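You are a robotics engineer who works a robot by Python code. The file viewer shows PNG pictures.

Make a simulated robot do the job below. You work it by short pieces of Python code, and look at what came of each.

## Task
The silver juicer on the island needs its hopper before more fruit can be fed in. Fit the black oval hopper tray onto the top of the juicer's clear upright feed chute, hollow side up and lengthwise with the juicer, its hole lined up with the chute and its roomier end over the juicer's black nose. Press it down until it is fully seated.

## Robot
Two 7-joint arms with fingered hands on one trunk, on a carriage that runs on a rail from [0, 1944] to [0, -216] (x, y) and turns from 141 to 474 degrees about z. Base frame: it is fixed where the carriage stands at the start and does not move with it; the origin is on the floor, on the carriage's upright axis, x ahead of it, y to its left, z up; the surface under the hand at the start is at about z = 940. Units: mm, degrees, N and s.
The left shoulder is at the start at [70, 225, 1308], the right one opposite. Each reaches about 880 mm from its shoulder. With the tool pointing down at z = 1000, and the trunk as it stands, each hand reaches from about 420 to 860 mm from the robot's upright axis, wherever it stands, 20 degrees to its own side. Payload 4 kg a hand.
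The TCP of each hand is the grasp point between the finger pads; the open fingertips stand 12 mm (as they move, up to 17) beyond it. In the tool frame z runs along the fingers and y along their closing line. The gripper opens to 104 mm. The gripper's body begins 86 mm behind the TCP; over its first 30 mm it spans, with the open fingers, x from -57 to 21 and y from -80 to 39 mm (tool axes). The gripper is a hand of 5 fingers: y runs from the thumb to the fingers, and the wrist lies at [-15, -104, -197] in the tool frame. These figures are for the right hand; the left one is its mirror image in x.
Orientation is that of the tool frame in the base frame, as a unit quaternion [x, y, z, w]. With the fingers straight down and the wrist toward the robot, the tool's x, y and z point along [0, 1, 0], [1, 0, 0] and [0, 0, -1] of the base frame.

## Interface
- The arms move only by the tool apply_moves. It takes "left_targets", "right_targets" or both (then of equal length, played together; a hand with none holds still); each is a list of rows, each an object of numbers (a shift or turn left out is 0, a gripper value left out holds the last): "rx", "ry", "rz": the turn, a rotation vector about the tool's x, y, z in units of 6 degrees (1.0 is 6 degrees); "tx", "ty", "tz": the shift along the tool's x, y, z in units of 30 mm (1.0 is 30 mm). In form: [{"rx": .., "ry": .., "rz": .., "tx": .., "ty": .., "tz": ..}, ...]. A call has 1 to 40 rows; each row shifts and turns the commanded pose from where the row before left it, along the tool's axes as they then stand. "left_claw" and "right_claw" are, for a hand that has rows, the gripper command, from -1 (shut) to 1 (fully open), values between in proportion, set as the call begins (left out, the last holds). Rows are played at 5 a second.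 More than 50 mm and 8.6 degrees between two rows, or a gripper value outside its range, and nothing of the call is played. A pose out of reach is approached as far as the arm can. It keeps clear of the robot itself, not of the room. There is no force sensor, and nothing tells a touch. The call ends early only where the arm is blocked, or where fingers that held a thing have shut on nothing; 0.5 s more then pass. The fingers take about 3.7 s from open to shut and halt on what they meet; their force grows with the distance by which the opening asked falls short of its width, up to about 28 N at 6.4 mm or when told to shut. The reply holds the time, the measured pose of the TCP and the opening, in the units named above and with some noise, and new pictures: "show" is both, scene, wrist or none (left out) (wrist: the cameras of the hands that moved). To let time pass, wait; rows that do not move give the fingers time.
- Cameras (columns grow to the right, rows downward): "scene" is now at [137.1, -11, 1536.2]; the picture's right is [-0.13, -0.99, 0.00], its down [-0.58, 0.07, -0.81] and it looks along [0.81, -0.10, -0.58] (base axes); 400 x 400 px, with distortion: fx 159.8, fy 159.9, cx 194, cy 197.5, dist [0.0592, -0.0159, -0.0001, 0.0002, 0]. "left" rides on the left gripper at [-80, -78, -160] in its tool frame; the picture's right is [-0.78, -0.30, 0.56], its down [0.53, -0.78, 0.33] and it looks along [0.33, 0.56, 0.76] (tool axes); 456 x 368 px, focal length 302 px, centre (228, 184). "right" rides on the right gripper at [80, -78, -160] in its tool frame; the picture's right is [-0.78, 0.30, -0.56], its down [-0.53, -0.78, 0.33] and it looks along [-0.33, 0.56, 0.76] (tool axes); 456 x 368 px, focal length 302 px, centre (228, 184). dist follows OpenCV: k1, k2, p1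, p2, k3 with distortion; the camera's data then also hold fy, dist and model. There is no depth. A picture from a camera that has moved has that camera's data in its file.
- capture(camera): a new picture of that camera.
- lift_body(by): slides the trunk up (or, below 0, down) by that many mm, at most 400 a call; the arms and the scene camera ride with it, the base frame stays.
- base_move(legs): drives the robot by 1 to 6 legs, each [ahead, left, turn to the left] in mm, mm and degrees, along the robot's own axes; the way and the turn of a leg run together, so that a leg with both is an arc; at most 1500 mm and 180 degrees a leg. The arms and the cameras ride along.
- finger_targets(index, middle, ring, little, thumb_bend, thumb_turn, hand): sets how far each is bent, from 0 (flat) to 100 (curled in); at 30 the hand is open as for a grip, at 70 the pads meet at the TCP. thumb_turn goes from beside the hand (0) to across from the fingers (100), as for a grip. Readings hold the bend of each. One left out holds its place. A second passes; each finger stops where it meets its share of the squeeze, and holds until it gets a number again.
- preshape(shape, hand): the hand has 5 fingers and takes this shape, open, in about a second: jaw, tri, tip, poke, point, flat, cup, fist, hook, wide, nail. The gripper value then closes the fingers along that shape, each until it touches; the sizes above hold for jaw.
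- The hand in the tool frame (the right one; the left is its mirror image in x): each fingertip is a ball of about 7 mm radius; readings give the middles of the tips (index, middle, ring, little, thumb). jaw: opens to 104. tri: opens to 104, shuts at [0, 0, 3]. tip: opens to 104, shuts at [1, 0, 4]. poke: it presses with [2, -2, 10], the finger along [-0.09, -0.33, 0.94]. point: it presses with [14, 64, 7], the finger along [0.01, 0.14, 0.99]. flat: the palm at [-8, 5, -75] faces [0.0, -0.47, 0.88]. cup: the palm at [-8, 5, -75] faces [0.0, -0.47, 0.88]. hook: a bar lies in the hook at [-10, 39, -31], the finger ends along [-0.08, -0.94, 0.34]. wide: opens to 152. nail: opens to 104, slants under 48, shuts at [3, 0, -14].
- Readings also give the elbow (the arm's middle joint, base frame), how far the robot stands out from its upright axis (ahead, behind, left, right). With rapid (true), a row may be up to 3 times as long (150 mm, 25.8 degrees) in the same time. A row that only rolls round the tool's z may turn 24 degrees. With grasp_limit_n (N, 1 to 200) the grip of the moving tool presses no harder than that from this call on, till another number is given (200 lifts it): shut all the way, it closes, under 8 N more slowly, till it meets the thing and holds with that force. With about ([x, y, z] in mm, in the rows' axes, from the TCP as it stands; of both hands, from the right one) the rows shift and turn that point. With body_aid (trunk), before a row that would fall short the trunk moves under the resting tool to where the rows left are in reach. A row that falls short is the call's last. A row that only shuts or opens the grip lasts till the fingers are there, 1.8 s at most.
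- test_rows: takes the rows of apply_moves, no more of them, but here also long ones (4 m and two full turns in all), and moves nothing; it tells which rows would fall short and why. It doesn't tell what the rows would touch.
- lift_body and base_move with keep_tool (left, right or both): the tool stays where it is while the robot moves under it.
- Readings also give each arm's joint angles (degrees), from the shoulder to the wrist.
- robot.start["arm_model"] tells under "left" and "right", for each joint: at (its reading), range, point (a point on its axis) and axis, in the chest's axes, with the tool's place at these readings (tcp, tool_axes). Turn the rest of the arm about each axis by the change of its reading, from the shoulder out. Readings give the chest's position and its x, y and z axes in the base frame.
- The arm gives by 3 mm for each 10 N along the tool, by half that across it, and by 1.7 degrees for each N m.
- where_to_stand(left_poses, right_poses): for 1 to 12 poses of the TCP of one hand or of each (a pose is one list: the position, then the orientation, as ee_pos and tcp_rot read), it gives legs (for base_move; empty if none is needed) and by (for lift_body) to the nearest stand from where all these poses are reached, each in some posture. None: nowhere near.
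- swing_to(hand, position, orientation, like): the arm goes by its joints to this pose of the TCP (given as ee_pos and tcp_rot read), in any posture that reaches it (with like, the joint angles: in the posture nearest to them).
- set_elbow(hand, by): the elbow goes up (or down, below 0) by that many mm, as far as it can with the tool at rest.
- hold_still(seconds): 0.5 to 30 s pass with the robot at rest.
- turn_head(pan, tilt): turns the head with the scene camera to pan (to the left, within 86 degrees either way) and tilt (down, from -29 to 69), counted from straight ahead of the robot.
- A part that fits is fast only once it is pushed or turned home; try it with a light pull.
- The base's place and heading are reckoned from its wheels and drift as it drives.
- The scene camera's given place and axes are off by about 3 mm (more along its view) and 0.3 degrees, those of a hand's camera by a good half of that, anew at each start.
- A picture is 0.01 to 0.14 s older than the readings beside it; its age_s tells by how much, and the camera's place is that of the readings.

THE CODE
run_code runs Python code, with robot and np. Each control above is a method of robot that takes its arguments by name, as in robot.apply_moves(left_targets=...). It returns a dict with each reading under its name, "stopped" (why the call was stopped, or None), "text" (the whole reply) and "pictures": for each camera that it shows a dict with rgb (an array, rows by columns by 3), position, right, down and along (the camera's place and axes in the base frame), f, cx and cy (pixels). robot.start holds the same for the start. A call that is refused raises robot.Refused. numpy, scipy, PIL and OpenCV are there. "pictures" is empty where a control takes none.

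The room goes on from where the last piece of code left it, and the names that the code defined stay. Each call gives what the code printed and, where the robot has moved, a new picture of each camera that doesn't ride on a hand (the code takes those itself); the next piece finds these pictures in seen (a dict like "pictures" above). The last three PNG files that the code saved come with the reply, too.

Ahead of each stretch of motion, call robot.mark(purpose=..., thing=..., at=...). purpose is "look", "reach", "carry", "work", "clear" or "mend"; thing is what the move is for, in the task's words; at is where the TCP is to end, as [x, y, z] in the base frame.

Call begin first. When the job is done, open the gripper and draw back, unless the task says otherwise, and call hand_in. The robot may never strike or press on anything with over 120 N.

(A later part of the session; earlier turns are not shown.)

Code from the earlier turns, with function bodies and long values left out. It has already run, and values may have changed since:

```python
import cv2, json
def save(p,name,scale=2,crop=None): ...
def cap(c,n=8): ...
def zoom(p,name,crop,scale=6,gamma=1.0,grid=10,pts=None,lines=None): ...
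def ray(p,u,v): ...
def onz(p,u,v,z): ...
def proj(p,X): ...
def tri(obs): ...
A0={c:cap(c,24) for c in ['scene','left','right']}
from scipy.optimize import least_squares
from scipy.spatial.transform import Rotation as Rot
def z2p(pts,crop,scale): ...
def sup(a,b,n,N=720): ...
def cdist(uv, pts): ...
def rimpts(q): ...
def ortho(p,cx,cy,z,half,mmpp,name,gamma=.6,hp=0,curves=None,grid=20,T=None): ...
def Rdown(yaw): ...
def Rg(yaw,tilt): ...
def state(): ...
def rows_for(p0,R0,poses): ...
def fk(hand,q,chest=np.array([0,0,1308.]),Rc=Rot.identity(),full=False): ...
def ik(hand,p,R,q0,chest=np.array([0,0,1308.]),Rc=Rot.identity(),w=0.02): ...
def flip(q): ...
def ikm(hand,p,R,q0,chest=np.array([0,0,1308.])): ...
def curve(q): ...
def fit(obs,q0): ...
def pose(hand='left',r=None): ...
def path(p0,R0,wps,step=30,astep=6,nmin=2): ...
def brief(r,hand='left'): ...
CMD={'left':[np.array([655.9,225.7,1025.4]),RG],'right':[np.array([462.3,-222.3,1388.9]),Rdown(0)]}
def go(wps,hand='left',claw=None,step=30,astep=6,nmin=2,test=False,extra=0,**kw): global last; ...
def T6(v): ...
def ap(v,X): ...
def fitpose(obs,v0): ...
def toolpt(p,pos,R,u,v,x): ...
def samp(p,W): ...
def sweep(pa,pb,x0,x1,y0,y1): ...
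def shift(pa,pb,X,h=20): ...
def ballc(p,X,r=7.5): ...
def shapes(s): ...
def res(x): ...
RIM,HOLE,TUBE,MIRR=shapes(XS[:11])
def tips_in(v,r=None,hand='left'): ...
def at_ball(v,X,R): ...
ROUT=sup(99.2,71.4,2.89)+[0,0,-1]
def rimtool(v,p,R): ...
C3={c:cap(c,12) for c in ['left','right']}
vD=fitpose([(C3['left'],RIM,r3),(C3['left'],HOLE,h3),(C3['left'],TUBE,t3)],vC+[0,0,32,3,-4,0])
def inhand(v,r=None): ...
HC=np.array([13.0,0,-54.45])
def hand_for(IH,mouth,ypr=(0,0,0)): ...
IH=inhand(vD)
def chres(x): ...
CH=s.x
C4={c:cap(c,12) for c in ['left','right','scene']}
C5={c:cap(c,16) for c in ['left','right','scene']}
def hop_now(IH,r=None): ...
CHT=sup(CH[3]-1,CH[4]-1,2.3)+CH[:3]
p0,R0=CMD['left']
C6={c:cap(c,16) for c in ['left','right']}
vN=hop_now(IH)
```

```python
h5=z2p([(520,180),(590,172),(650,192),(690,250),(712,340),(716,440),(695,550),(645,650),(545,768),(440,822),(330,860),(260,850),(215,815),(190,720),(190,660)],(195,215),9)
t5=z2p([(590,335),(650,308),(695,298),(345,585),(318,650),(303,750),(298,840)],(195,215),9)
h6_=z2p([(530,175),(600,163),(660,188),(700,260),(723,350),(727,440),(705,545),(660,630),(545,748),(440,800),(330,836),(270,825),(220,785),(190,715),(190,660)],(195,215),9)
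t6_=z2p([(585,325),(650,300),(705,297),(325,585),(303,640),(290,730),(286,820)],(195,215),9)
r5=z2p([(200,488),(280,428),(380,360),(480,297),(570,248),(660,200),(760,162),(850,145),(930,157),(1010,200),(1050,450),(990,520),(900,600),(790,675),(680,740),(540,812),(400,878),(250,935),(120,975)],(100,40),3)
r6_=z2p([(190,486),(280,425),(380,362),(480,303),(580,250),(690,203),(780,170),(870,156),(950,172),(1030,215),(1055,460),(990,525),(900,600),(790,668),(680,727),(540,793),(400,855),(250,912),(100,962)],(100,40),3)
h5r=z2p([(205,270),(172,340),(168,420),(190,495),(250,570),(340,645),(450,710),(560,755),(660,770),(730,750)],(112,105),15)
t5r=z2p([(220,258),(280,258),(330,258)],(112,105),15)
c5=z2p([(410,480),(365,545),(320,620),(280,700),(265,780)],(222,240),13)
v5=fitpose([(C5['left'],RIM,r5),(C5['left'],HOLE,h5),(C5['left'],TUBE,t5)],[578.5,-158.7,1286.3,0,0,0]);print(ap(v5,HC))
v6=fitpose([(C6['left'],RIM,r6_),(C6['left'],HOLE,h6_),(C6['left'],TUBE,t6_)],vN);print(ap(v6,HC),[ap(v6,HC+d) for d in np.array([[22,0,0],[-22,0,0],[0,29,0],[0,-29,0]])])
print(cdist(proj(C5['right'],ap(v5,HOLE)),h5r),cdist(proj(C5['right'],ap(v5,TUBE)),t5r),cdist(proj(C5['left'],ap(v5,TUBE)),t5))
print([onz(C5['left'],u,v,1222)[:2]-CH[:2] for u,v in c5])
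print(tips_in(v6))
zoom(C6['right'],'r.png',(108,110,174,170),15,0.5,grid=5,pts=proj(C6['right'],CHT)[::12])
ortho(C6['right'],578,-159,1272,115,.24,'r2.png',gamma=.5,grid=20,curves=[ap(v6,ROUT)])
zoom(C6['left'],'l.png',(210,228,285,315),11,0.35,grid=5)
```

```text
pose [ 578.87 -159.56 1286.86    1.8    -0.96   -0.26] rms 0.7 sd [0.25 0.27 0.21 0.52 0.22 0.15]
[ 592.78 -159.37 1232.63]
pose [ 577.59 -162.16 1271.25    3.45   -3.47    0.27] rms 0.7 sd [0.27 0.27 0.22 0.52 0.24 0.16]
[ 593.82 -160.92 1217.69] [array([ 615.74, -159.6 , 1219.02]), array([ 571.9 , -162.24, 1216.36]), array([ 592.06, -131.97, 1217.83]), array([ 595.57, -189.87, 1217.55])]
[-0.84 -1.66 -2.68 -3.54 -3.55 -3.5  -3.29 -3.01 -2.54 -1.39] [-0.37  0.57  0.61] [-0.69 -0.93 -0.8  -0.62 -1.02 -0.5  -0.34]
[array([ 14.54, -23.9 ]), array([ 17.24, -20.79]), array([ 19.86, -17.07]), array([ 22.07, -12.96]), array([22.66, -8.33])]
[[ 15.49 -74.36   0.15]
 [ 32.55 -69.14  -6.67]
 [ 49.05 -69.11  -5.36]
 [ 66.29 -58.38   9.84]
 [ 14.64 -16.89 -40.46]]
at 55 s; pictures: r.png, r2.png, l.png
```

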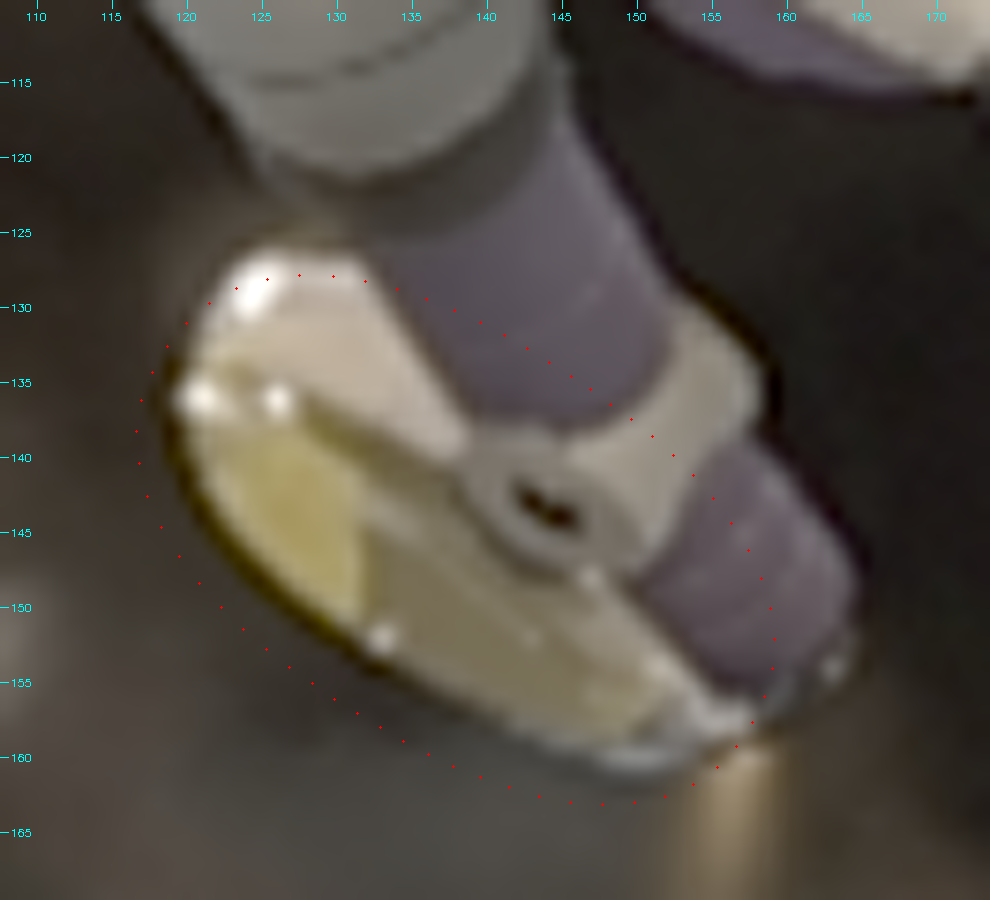

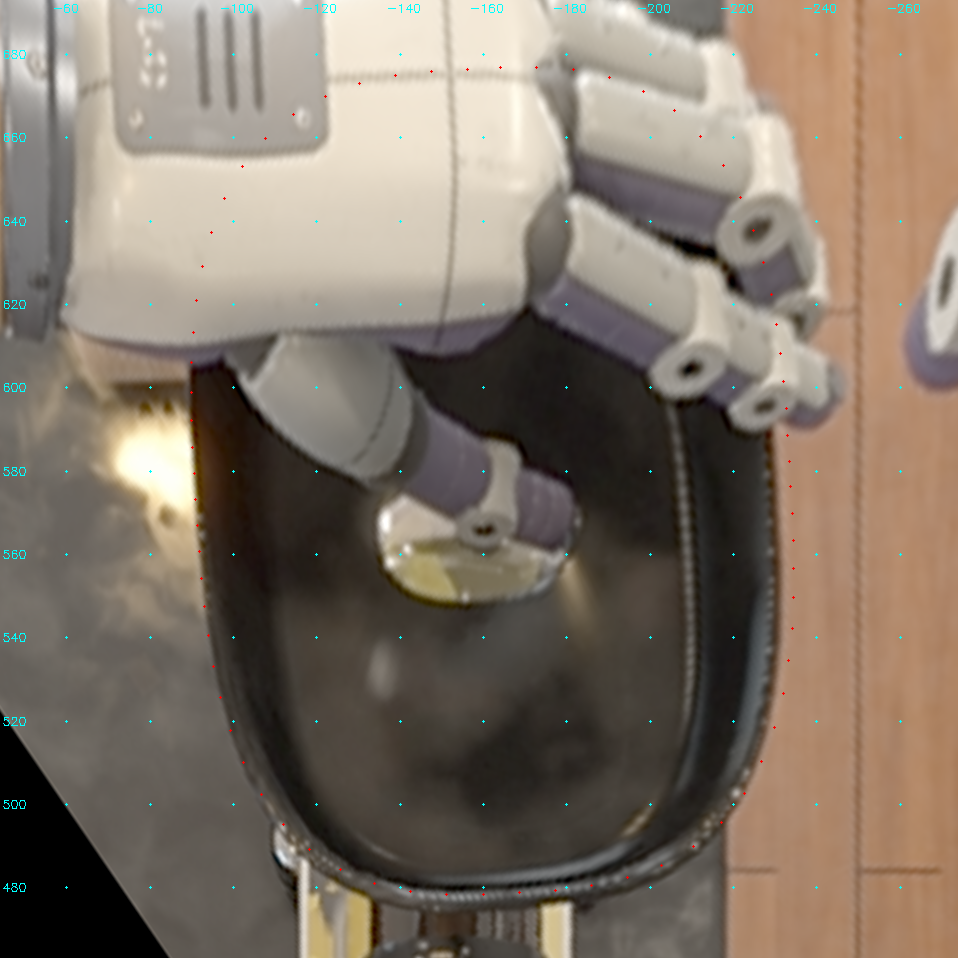

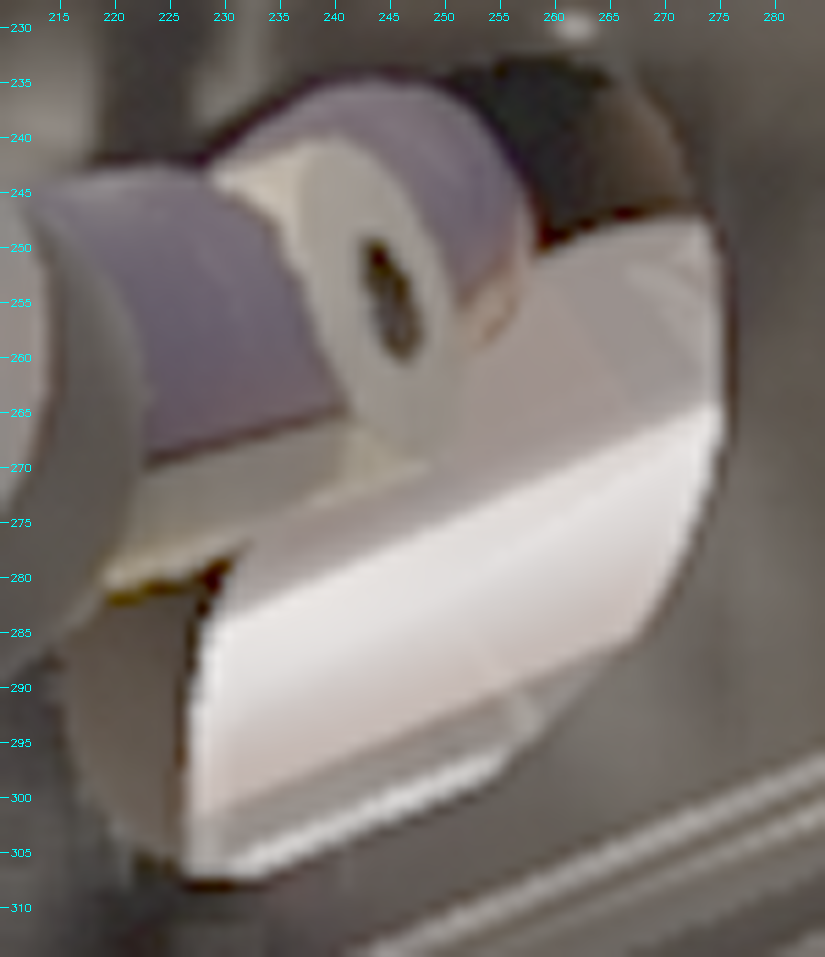

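```python
def o2px(p,pts,cx,cy,z,half,mmpp):
    n=int(2*half/mmpp)
    return proj(p,np.array([[cx-(y-n/2)*mmpp,cy-(x-n/2)*mmpp,z] for x,y in pts]))
r5r=o2px(C5['right'],[(192,400),(194,480),(200,577),(205,625),(222,700),(250,770),(282,822),(335,865),(400,884),(470,888),(540,886),(620,874),(683,838),(735,768),(757,680),(767,590),(768,500),(766,445)],578,-159,1285,115,.24)
r6r=o2px(C6['right'],[(195,400),(198,480),(204,545),(211,620),(228,700),(255,770),(287,825),(340,868),(400,888),(470,895),(540,893),(620,882),(690,845),(738,792),(760,700),(770,600),(770,510),(768,450)],578,-159,1272,115,.24)
h6r=z2p([(265,250),(215,280),(180,360),(175,440),(200,520),(280,605),(400,675),(520,735),(620,768),(720,762)],(108,110),15)
def joint(pl,pr,rl,hl,tl,rr,hr,v0):
    def f(x):
        v=x[:6];pl2=dict(pl);pl2['position']=pl['position']+x[6:9]
        return np.r_[.6*cdist(proj(pl2,ap(v,RIM)),rl),cdist(proj(pl2,ap(v,HOLE)),hl),cdist(proj(pl2,ap(v,TUBE)),tl),cdist(proj(pr,ap(v,RIM)),rr),cdist(proj(pr,ap(v,HOLE)),hr),x[6:9]/1.0]
    s=least_squares(f,np.r_[v0,0,0,0]);print(s.x,np.std(s.fun),ap(s.x[:6],HC));return s.x
x5=joint(C5['left'],C5['right'],r5,h5,t5,r5r,h5r,v5)
x6=joint(C6['left'],C6['right'],r6_,h6_,t6_,r6r,h6r,v6)
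fitpose([(C5['right'],RIM,r5r),(C5['right'],HOLE,h5r)],v5);fitpose([(C6['right'],RIM,r6r),(C6['right'],HOLE,h6r)],v6)
print(C6['left']['position']-C5['left']['position'],C6['right']['position']-C5['right']['position'])
print(shift(A0['right'],C5['right'],np.array([478,-157,1078]),14),shift(A0['right'],C6['right'],np.array([478,-157,1078]),14))
C6['scene']=cap('scene',24)
CHO=[sup(21,28,2.3)+[CH[0],CH[1],z] for z in (1222,1200,1180,1160)]
zoom(C6['scene'],'s.png',(110,130,180,215),12,0.6,grid=10,pts=proj(C6['scene'],np.r_[ap(x6[:6],RIM),CHO[1],CHO[3]])[::15])
zoom(C6['left'],'l.png',(240,300,420,368),6,0.6,grid=10,pts=proj(C6['left'],np.concatenate(CHO))[::8])
```

```text
[ 578.04 -159.83 1283.35    2.6    -1.18   -0.41   -0.68   -0.08   -3.4 ] 0.8183811928721025 [ 592.16 -159.58 1229.18]
[ 577.47 -161.18 1268.67    3.77   -3.4     0.16   -0.16    0.96   -2.59] 0.8901050375168439 [ 593.64 -159.96 1215.09]
pose [ 578.56 -160.24 1281.13    2.64   -0.16    1.92] rms 0.34 sd [0.65 0.44 1.31 0.8  0.59 1.26]
pose [ 577.28 -161.59 1268.05    3.55   -0.79    2.9 ] rms 0.47 sd [0.7  0.44 1.47 0.83 0.65 1.24]
[  0.4  -0.8 -15.7] [-0.6 -0.5  0.1]
(array([-0.34, -0.46], dtype=float32), 0.98) (array([ 0.18, -0.41], dtype=float32), 0.99)
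at 55 s; pictures: s.png, l.png
```

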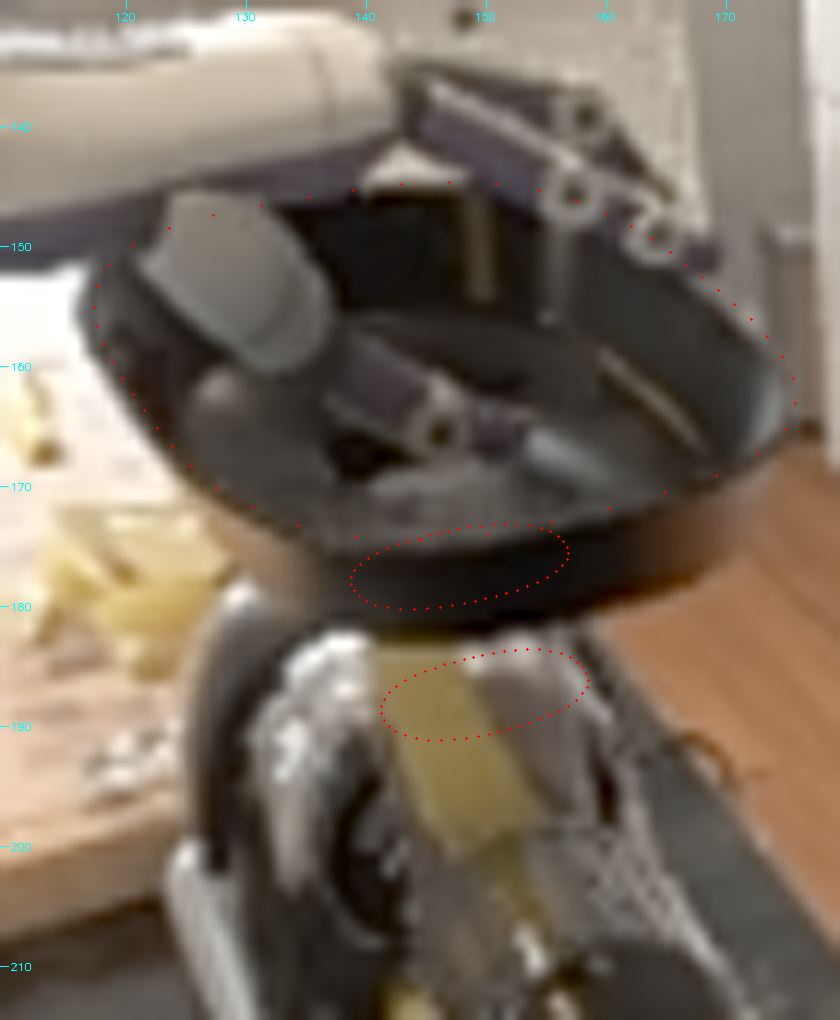

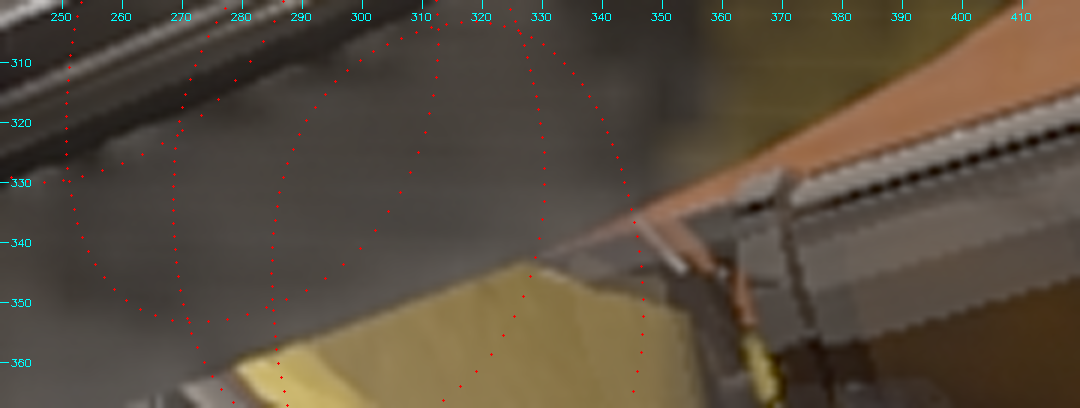

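```python
def about(piv,ypr,d):
    p0,R0=CMD['left'];D=Rot.from_euler('ZYX',ypr,degrees=True)
    return np.array(piv)+D.apply(p0-np.array(piv))+d,D*R0
go([about([593,-160,1219],[-3.6,2.6,-0.8],[-0.9,0.7,-2.5])],nmin=5)
C7={c:cap(c,16) for c in ['left','right']}
vT=np.array([579,-159,1268,0,0,0.])
zoom(C7['left'],'l0.png',(100,40,456,368),3,0.55,grid=20,pts=proj(C6['left'],ap(v6,np.r_[RIM,HOLE]))[::6])
zoom(C7['left'],'l.png',(195,215,295,325),9,0.45,grid=10)
ortho(C7['right'],578,-159,1268,115,.24,'r2.png',gamma=.5,grid=20,curves=[ap(vT,ROUT)])
```

```text
stopped None | t 55.9 | pos [599.0, -183.0, 1235.1] rot [0.956, 0.007, -0.043, 0.29] open 54.6 bend [27.0, 33.0, 32.0, 29.0, 75.0, 100.0] 
 tips [[-6.1, 63.1, 1.3], [11.5, 55.8, 2.6], [27.2, 57.7, 0.0], [43.1, 58.2, -20.2], [-3.2, -6.3, 3.3]] 
 q [92.6, 41.8, -72.5, 83.6, -53.0, 47.2, 148.2] chest [1.1, -0.5, 1216.1]
 err [0.43 0.18 0.6 ] [ 0.13 -0.11 -0.16]
at 56 s; pictures: scene, l0.png, l.png, r2.png
```

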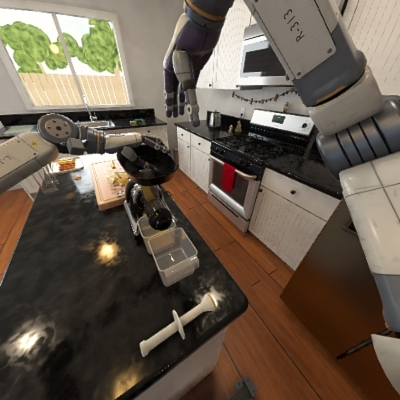

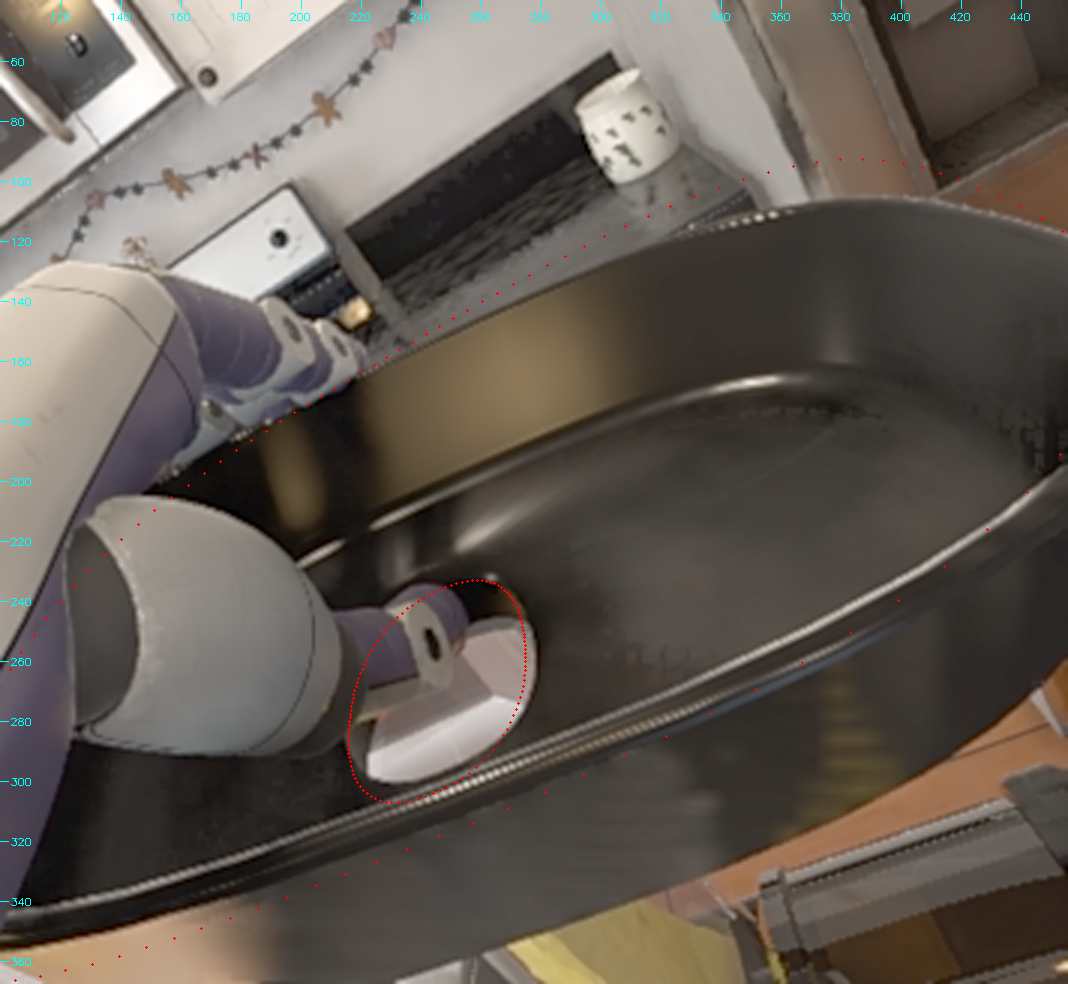

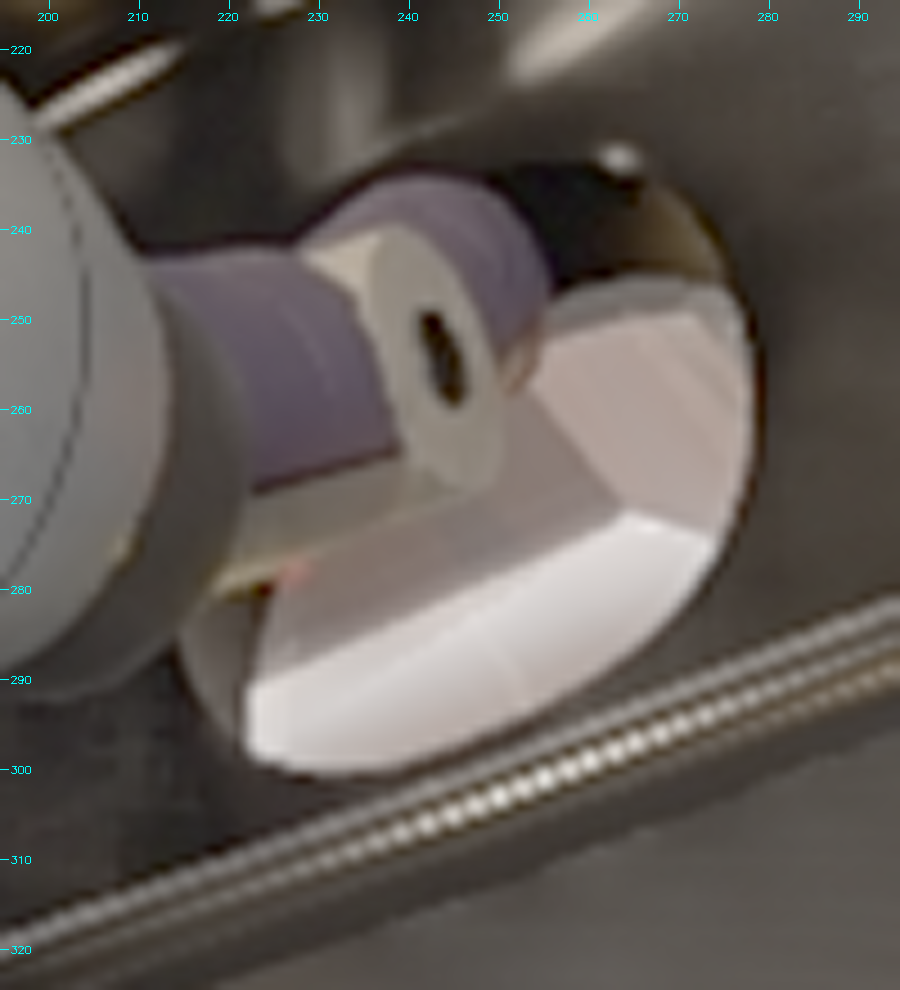

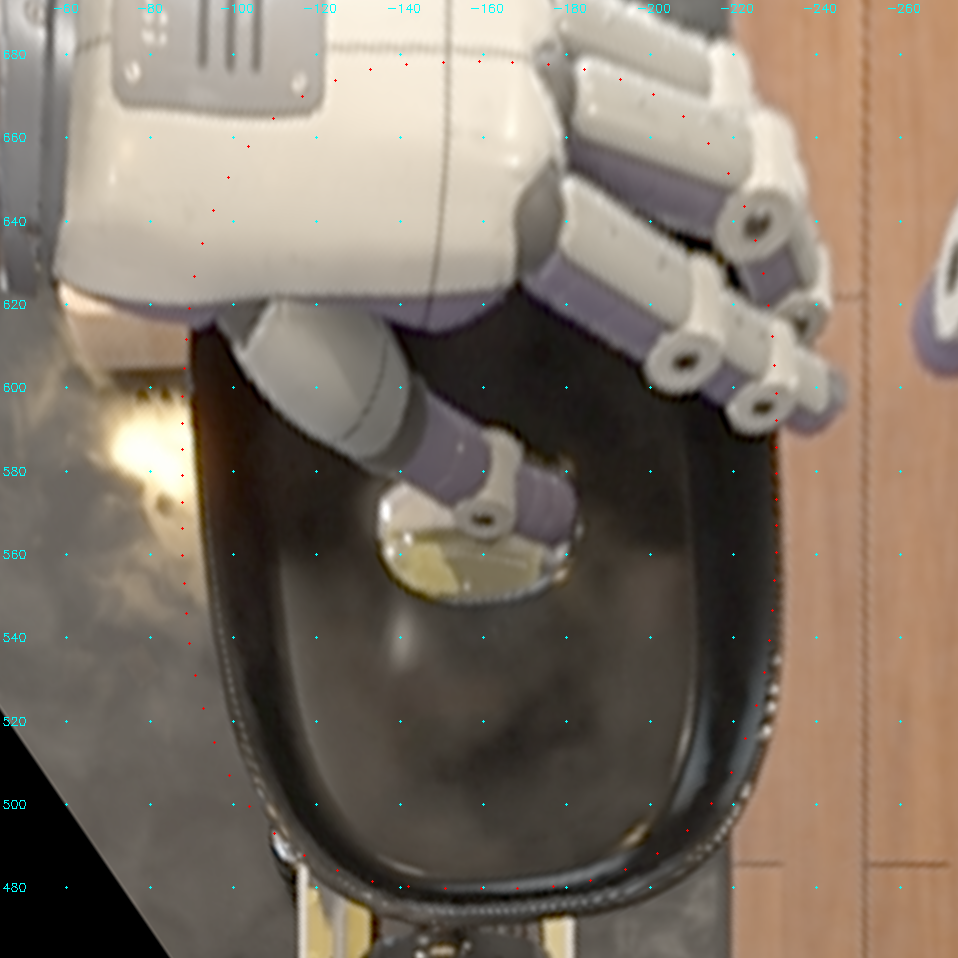

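```python
r7_=z2p([(160,486),(240,437),(300,407),(380,368),(480,320),(580,278),(690,232),(770,216),(870,204),(960,210),(1040,238),(1050,495),(990,545),(900,597),(790,655),(660,712),(540,762),(400,813),(250,865),(100,912)],(100,40),3)
h7_=z2p([(520,168),(590,163),(650,180),(700,225),(742,300),(758,390),(750,470),(718,545),(660,620),(570,688),(470,740),(380,772),(300,775),(240,745),(200,700),(183,650)],(195,215),9)
t7_=z2p([(560,298),(610,278),(670,273),(715,282),(272,590),(252,650),(245,720)],(195,215),9)
r7r_=o2px(C7['right'],[(197,400),(204,480),(212,560),(225,650),(243,730),(263,795),(300,855),(350,890),(420,908),(500,911),(580,905),(650,885),(705,850),(746,790),(767,730),(777,660),(778,560),(774,460)],578,-159,1268,115,.24)
h7r_=o2px(C7['right'],[(388,488),(377,515),(381,550),(402,582),(440,600),(490,603),(535,593),(565,573),(581,535)],578,-159,1268,115,.24)
v7=fitpose([(C7['left'],RIM,r7_),(C7['left'],HOLE,h7_),(C7['left'],TUBE,t7_)],v6)
x7=joint(C7['left'],C7['right'],r7_,h7_,t7_,r7r_,h7r_,v7)
fitpose([(C7['right'],RIM,r7r_),(C7['right'],HOLE,h7r_)],v7)
for x in (v6,v7,x6,x7):
    print(ap(x[:6],HC),ap(x[:6],TUBE[:-1:90])[:,2])
zoom(C7['right'],'r.png',(108,110,174,170),15,0.8,grid=5)
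zoom(C4['right'],'r2.png',(108,110,174,170),15,0.8,grid=5,pts=proj(C4['right'],CHT)[::24])
zoom(C7['left'],'l.png',(210,228,285,315),11,1.0,grid=5,pts=proj(C7['left'],CHO[0])[::16])
```

```text
pose [ 574.35 -163.33 1268.18    3.57   -7.      0.92] rms 1.46 sd [0.32 0.34 0.27 0.51 0.26 0.16]
[ 574.23 -162.77 1266.43    3.98   -6.99    0.57   -0.19    0.59   -1.86] 1.1933172012415492 [ 593.67 -160.87 1213.97]
pose [ 574.52 -162.81 1265.23    4.19   -5.06    1.69] rms 0.73 sd [0.65 0.47 1.54 0.84 0.81 1.37]
[ 593.82 -160.92 1217.69] [1219.11 1218.94 1217.83 1216.62 1216.28 1216.45 1217.57 1218.77]
[ 593.8  -161.23 1215.73] [1218.59 1218.37 1216.2  1213.7  1212.87 1213.1  1215.29 1217.78]
[ 593.64 -159.96 1215.09] [1216.48 1216.28 1215.17 1214.01 1213.7  1213.91 1215.02 1216.18]
[ 593.67 -160.87 1213.97] [1216.82 1216.49 1214.26 1211.83 1211.12 1211.46 1213.7  1216.13]
at 56 s; pictures: r.png, r2.png, l.png
```

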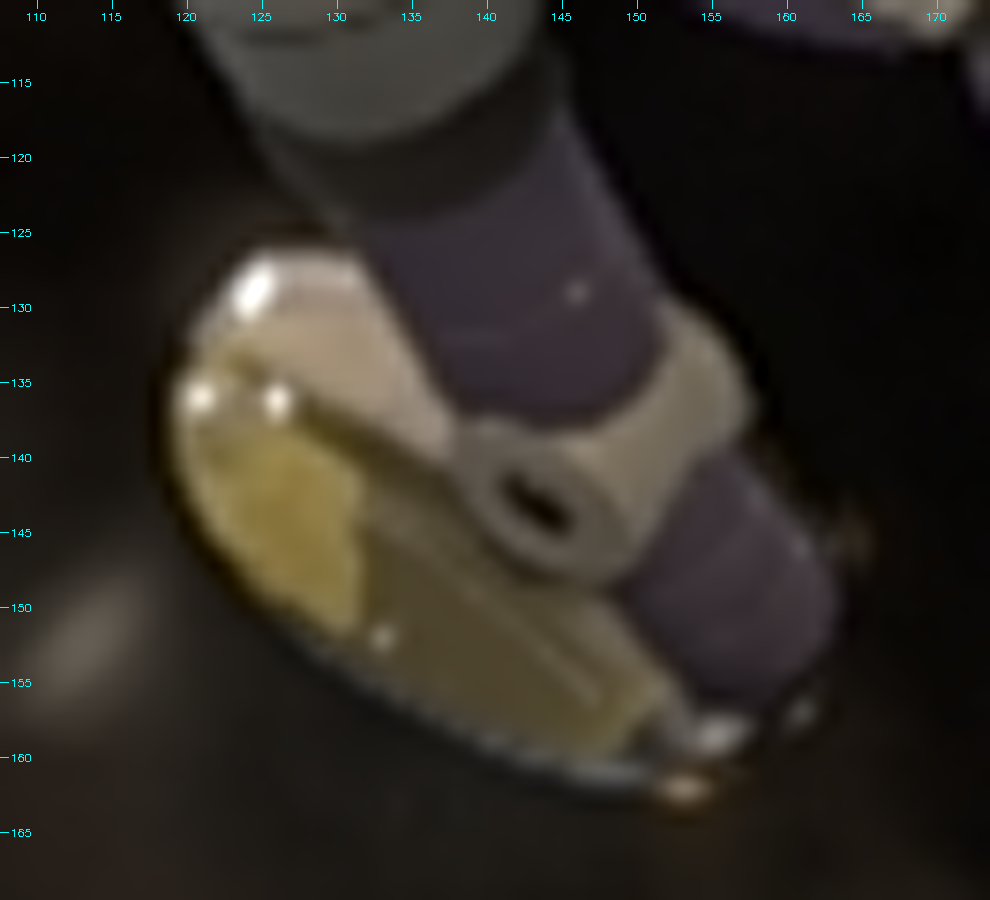

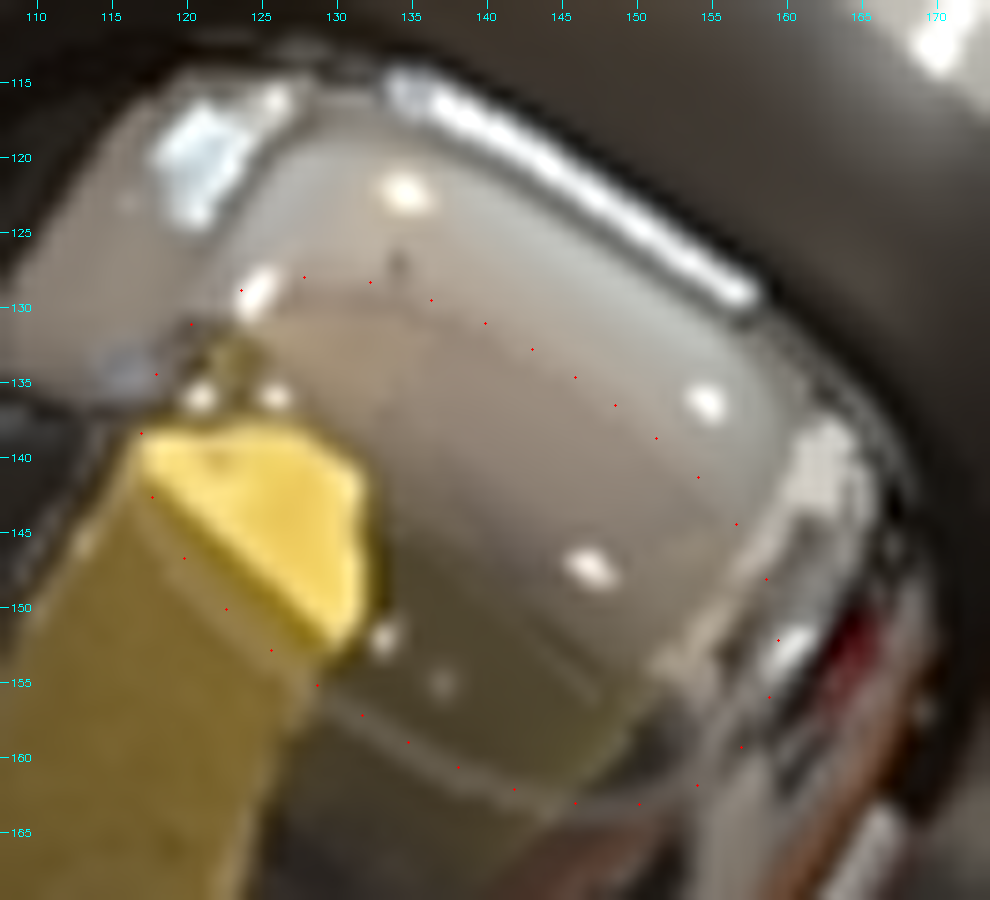

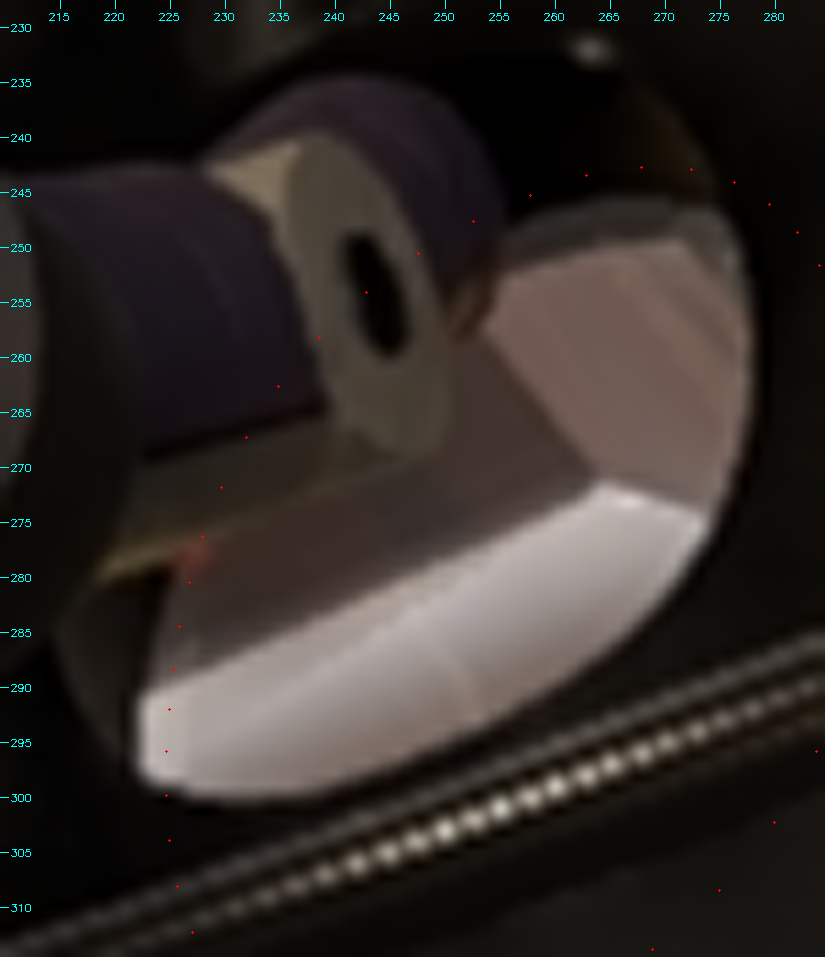

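```python
go([about([594,-160,1219],[0,1,0],[0.5,0.7,4]),about([594,-160,1219],[-2,4,-0.5],[1.5,2.2,5])],nmin=5)
C8={c:cap(c,16) for c in ['left','right']}
vT=np.array([581,-159,1272,0,0,0.])
zoom(C8['left'],'l0.png',(100,40,456,368),3,0.55,grid=20,pts=proj(C7['left'],ap(v7,np.r_[RIM,HOLE]))[::6])
zoom(C8['left'],'l.png',(195,215,295,325),9,0.6,grid=10)
ortho(C8['right'],578,-159,1272,115,.24,'r2.png',gamma=.5,grid=20,curves=[ap(vT,ROUT)])
```

```text
stopped None | t 57.3 | pos [599.7, -181.4, 1238.2] rot [0.953, 0.002, -0.081, 0.294] open 54.7 bend [27.0, 33.0, 32.0, 30.0, 75.0, 99.0] 
 tips [[-6.1, 63.1, 1.3], [11.5, 55.8, 2.6], [28.4, 56.9, -0.2], [42.2, 57.8, -19.7], [-4.4, -7.0, 4.0]] 
 q [91.6, 40.6, -70.9, 80.1, -49.2, 50.7, 146.7] chest [0.3, -0.4, 1216.2]
 err [-0.65 -0.37 -1.15] [-0.04 -0.12  0.04]
at 57 s; pictures: scene, l0.png, l.png, r2.png
```

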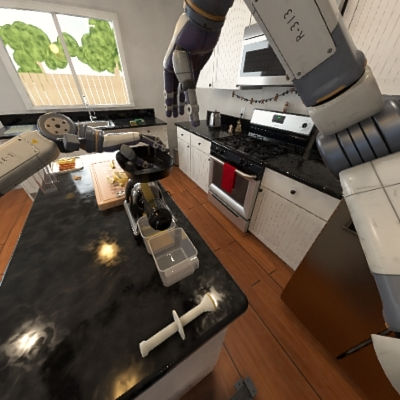

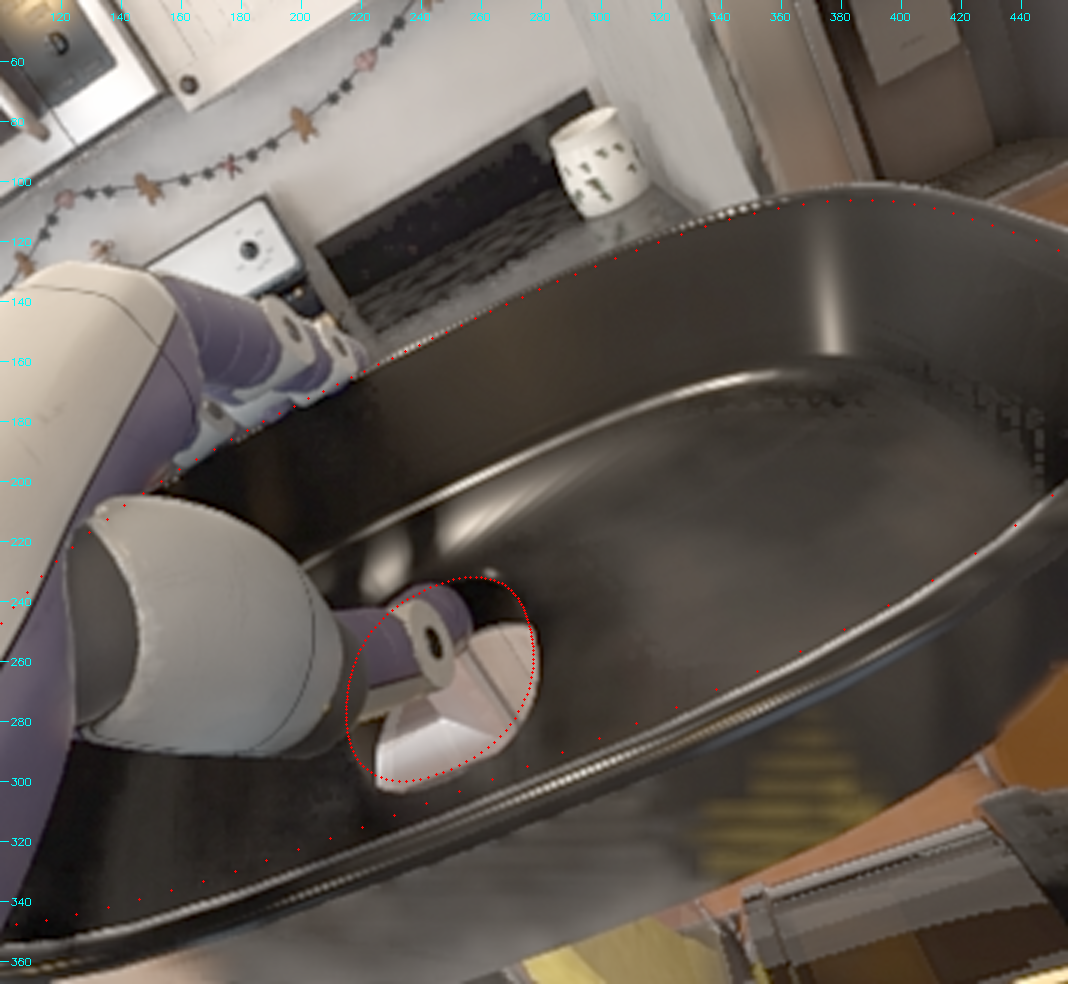

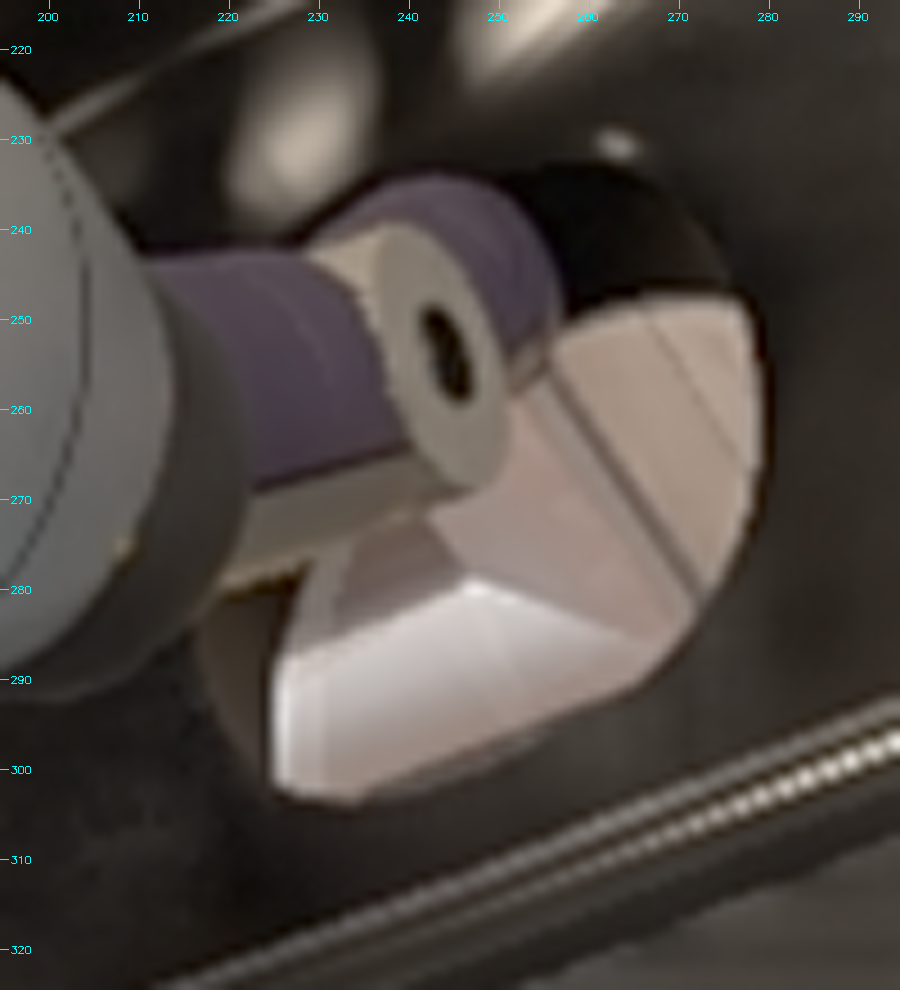

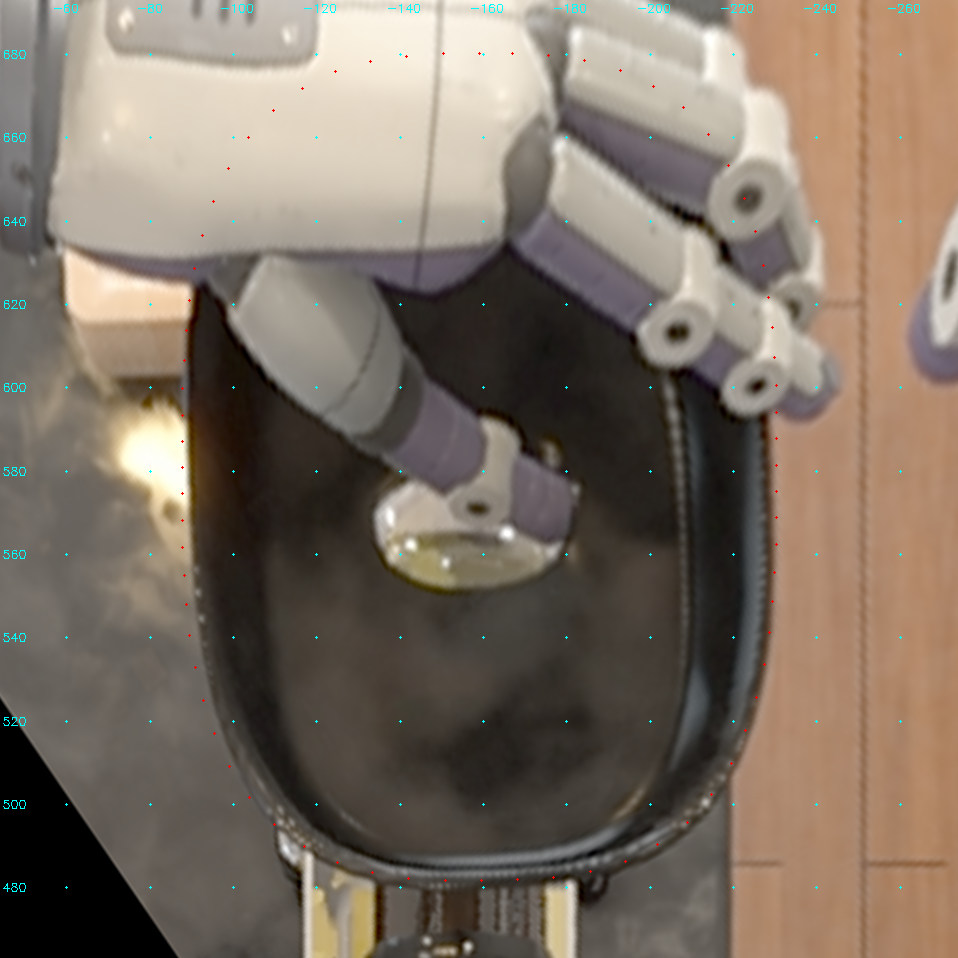

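```python
r8_=z2p([(170,487),(240,441),(310,405),(400,353),(480,313),(580,267),(690,224),(750,207),(860,190),(950,197),(1040,228),(1050,512),(990,562),(900,620),(790,682),(660,741),(570,777),(400,842),(250,896),(100,941)],(100,40),3)
h8_=z2p([(520,168),(590,163),(650,180),(705,235),(748,305),(763,400),(755,490),(730,565),(690,635),(640,688),(540,750),(440,790),(345,804),(280,792),(225,735),(200,660)],(195,215),9)
t8_=z2p([(570,325),(620,302),(680,294),(735,298),(300,590),(277,650),(270,720),(272,770)],(195,215),9)
r8r_=o2px(C8['right'],[(191,400),(193,480),(198,570),(203,620),(220,700),(247,770),(280,824),(335,865),(400,881),(470,884),(540,881),(620,866),(680,830),(708,800),(735,750),(753,680),(764,590),(765,500),(763,430)],578,-159,1272,115,.24)
h8r_=o2px(C8['right'],[(382,497),(373,522),(381,553),(402,577),(445,590),(490,588),(535,577),(562,555),(577,500)],578,-159,1272,115,.24)
v8=fitpose([(C8['left'],RIM,r8_),(C8['left'],HOLE,h8_),(C8['left'],TUBE,t8_)],v6)
x8=joint(C8['left'],C8['right'],r8_,h8_,t8_,r8r_,h8r_,v8)
fitpose([(C8['right'],RIM,r8r_),(C8['right'],HOLE,h8r_)],v8)
for x in (v8,x8):
    print(ap(x[:6],HC),ap(x[:6],TUBE[:-1:90])[:,2])
zoom(C8['right'],'r.png',(108,110,174,170),15,1,grid=5,pts=proj(C8['right'],CHT)[::24])
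a=C8['left']['rgbf'].astype(np.float32).mean(2);l=np.log(a+10)
zoom({'rgb':np.repeat((128+700*(l-cv2.bilateralFilter(l,15,0.25,4))).clip(0,255)[...,None],3,2)},'l.png',(210,228,285,315),11,1.0,grid=5,pts=proj(C8['left'],CHO[0])[::16])
zoom(C8['left'],'l2.png',(210,228,285,315),11,1.0,grid=5)
```

```text
pose [ 580.7  -158.35 1270.87    1.26   -1.25   -0.38] rms 0.81 sd [0.3  0.33 0.27 0.48 0.25 0.14]
[ 579.94 -159.27 1269.62    1.99   -1.56   -0.63   -0.54   -0.76   -1.24] 0.692932687729585 [ 594.43 -159.36 1215.55]
pose [ 580.6  -159.07 1267.79    2.48   -2.01   -1.22] rms 0.57 sd [0.58 0.5  1.27 0.85 0.69 1.28]
[ 594.89 -158.4  1216.72] [1217.23 1217.01 1216.52 1216.17 1216.21 1216.43 1216.92 1217.26]
[ 594.43 -159.36 1215.55] [1216.19 1215.86 1215.23 1214.82 1214.91 1215.24 1215.88 1216.28]
at 57 s; pictures: r.png, l.png, l2.png
```

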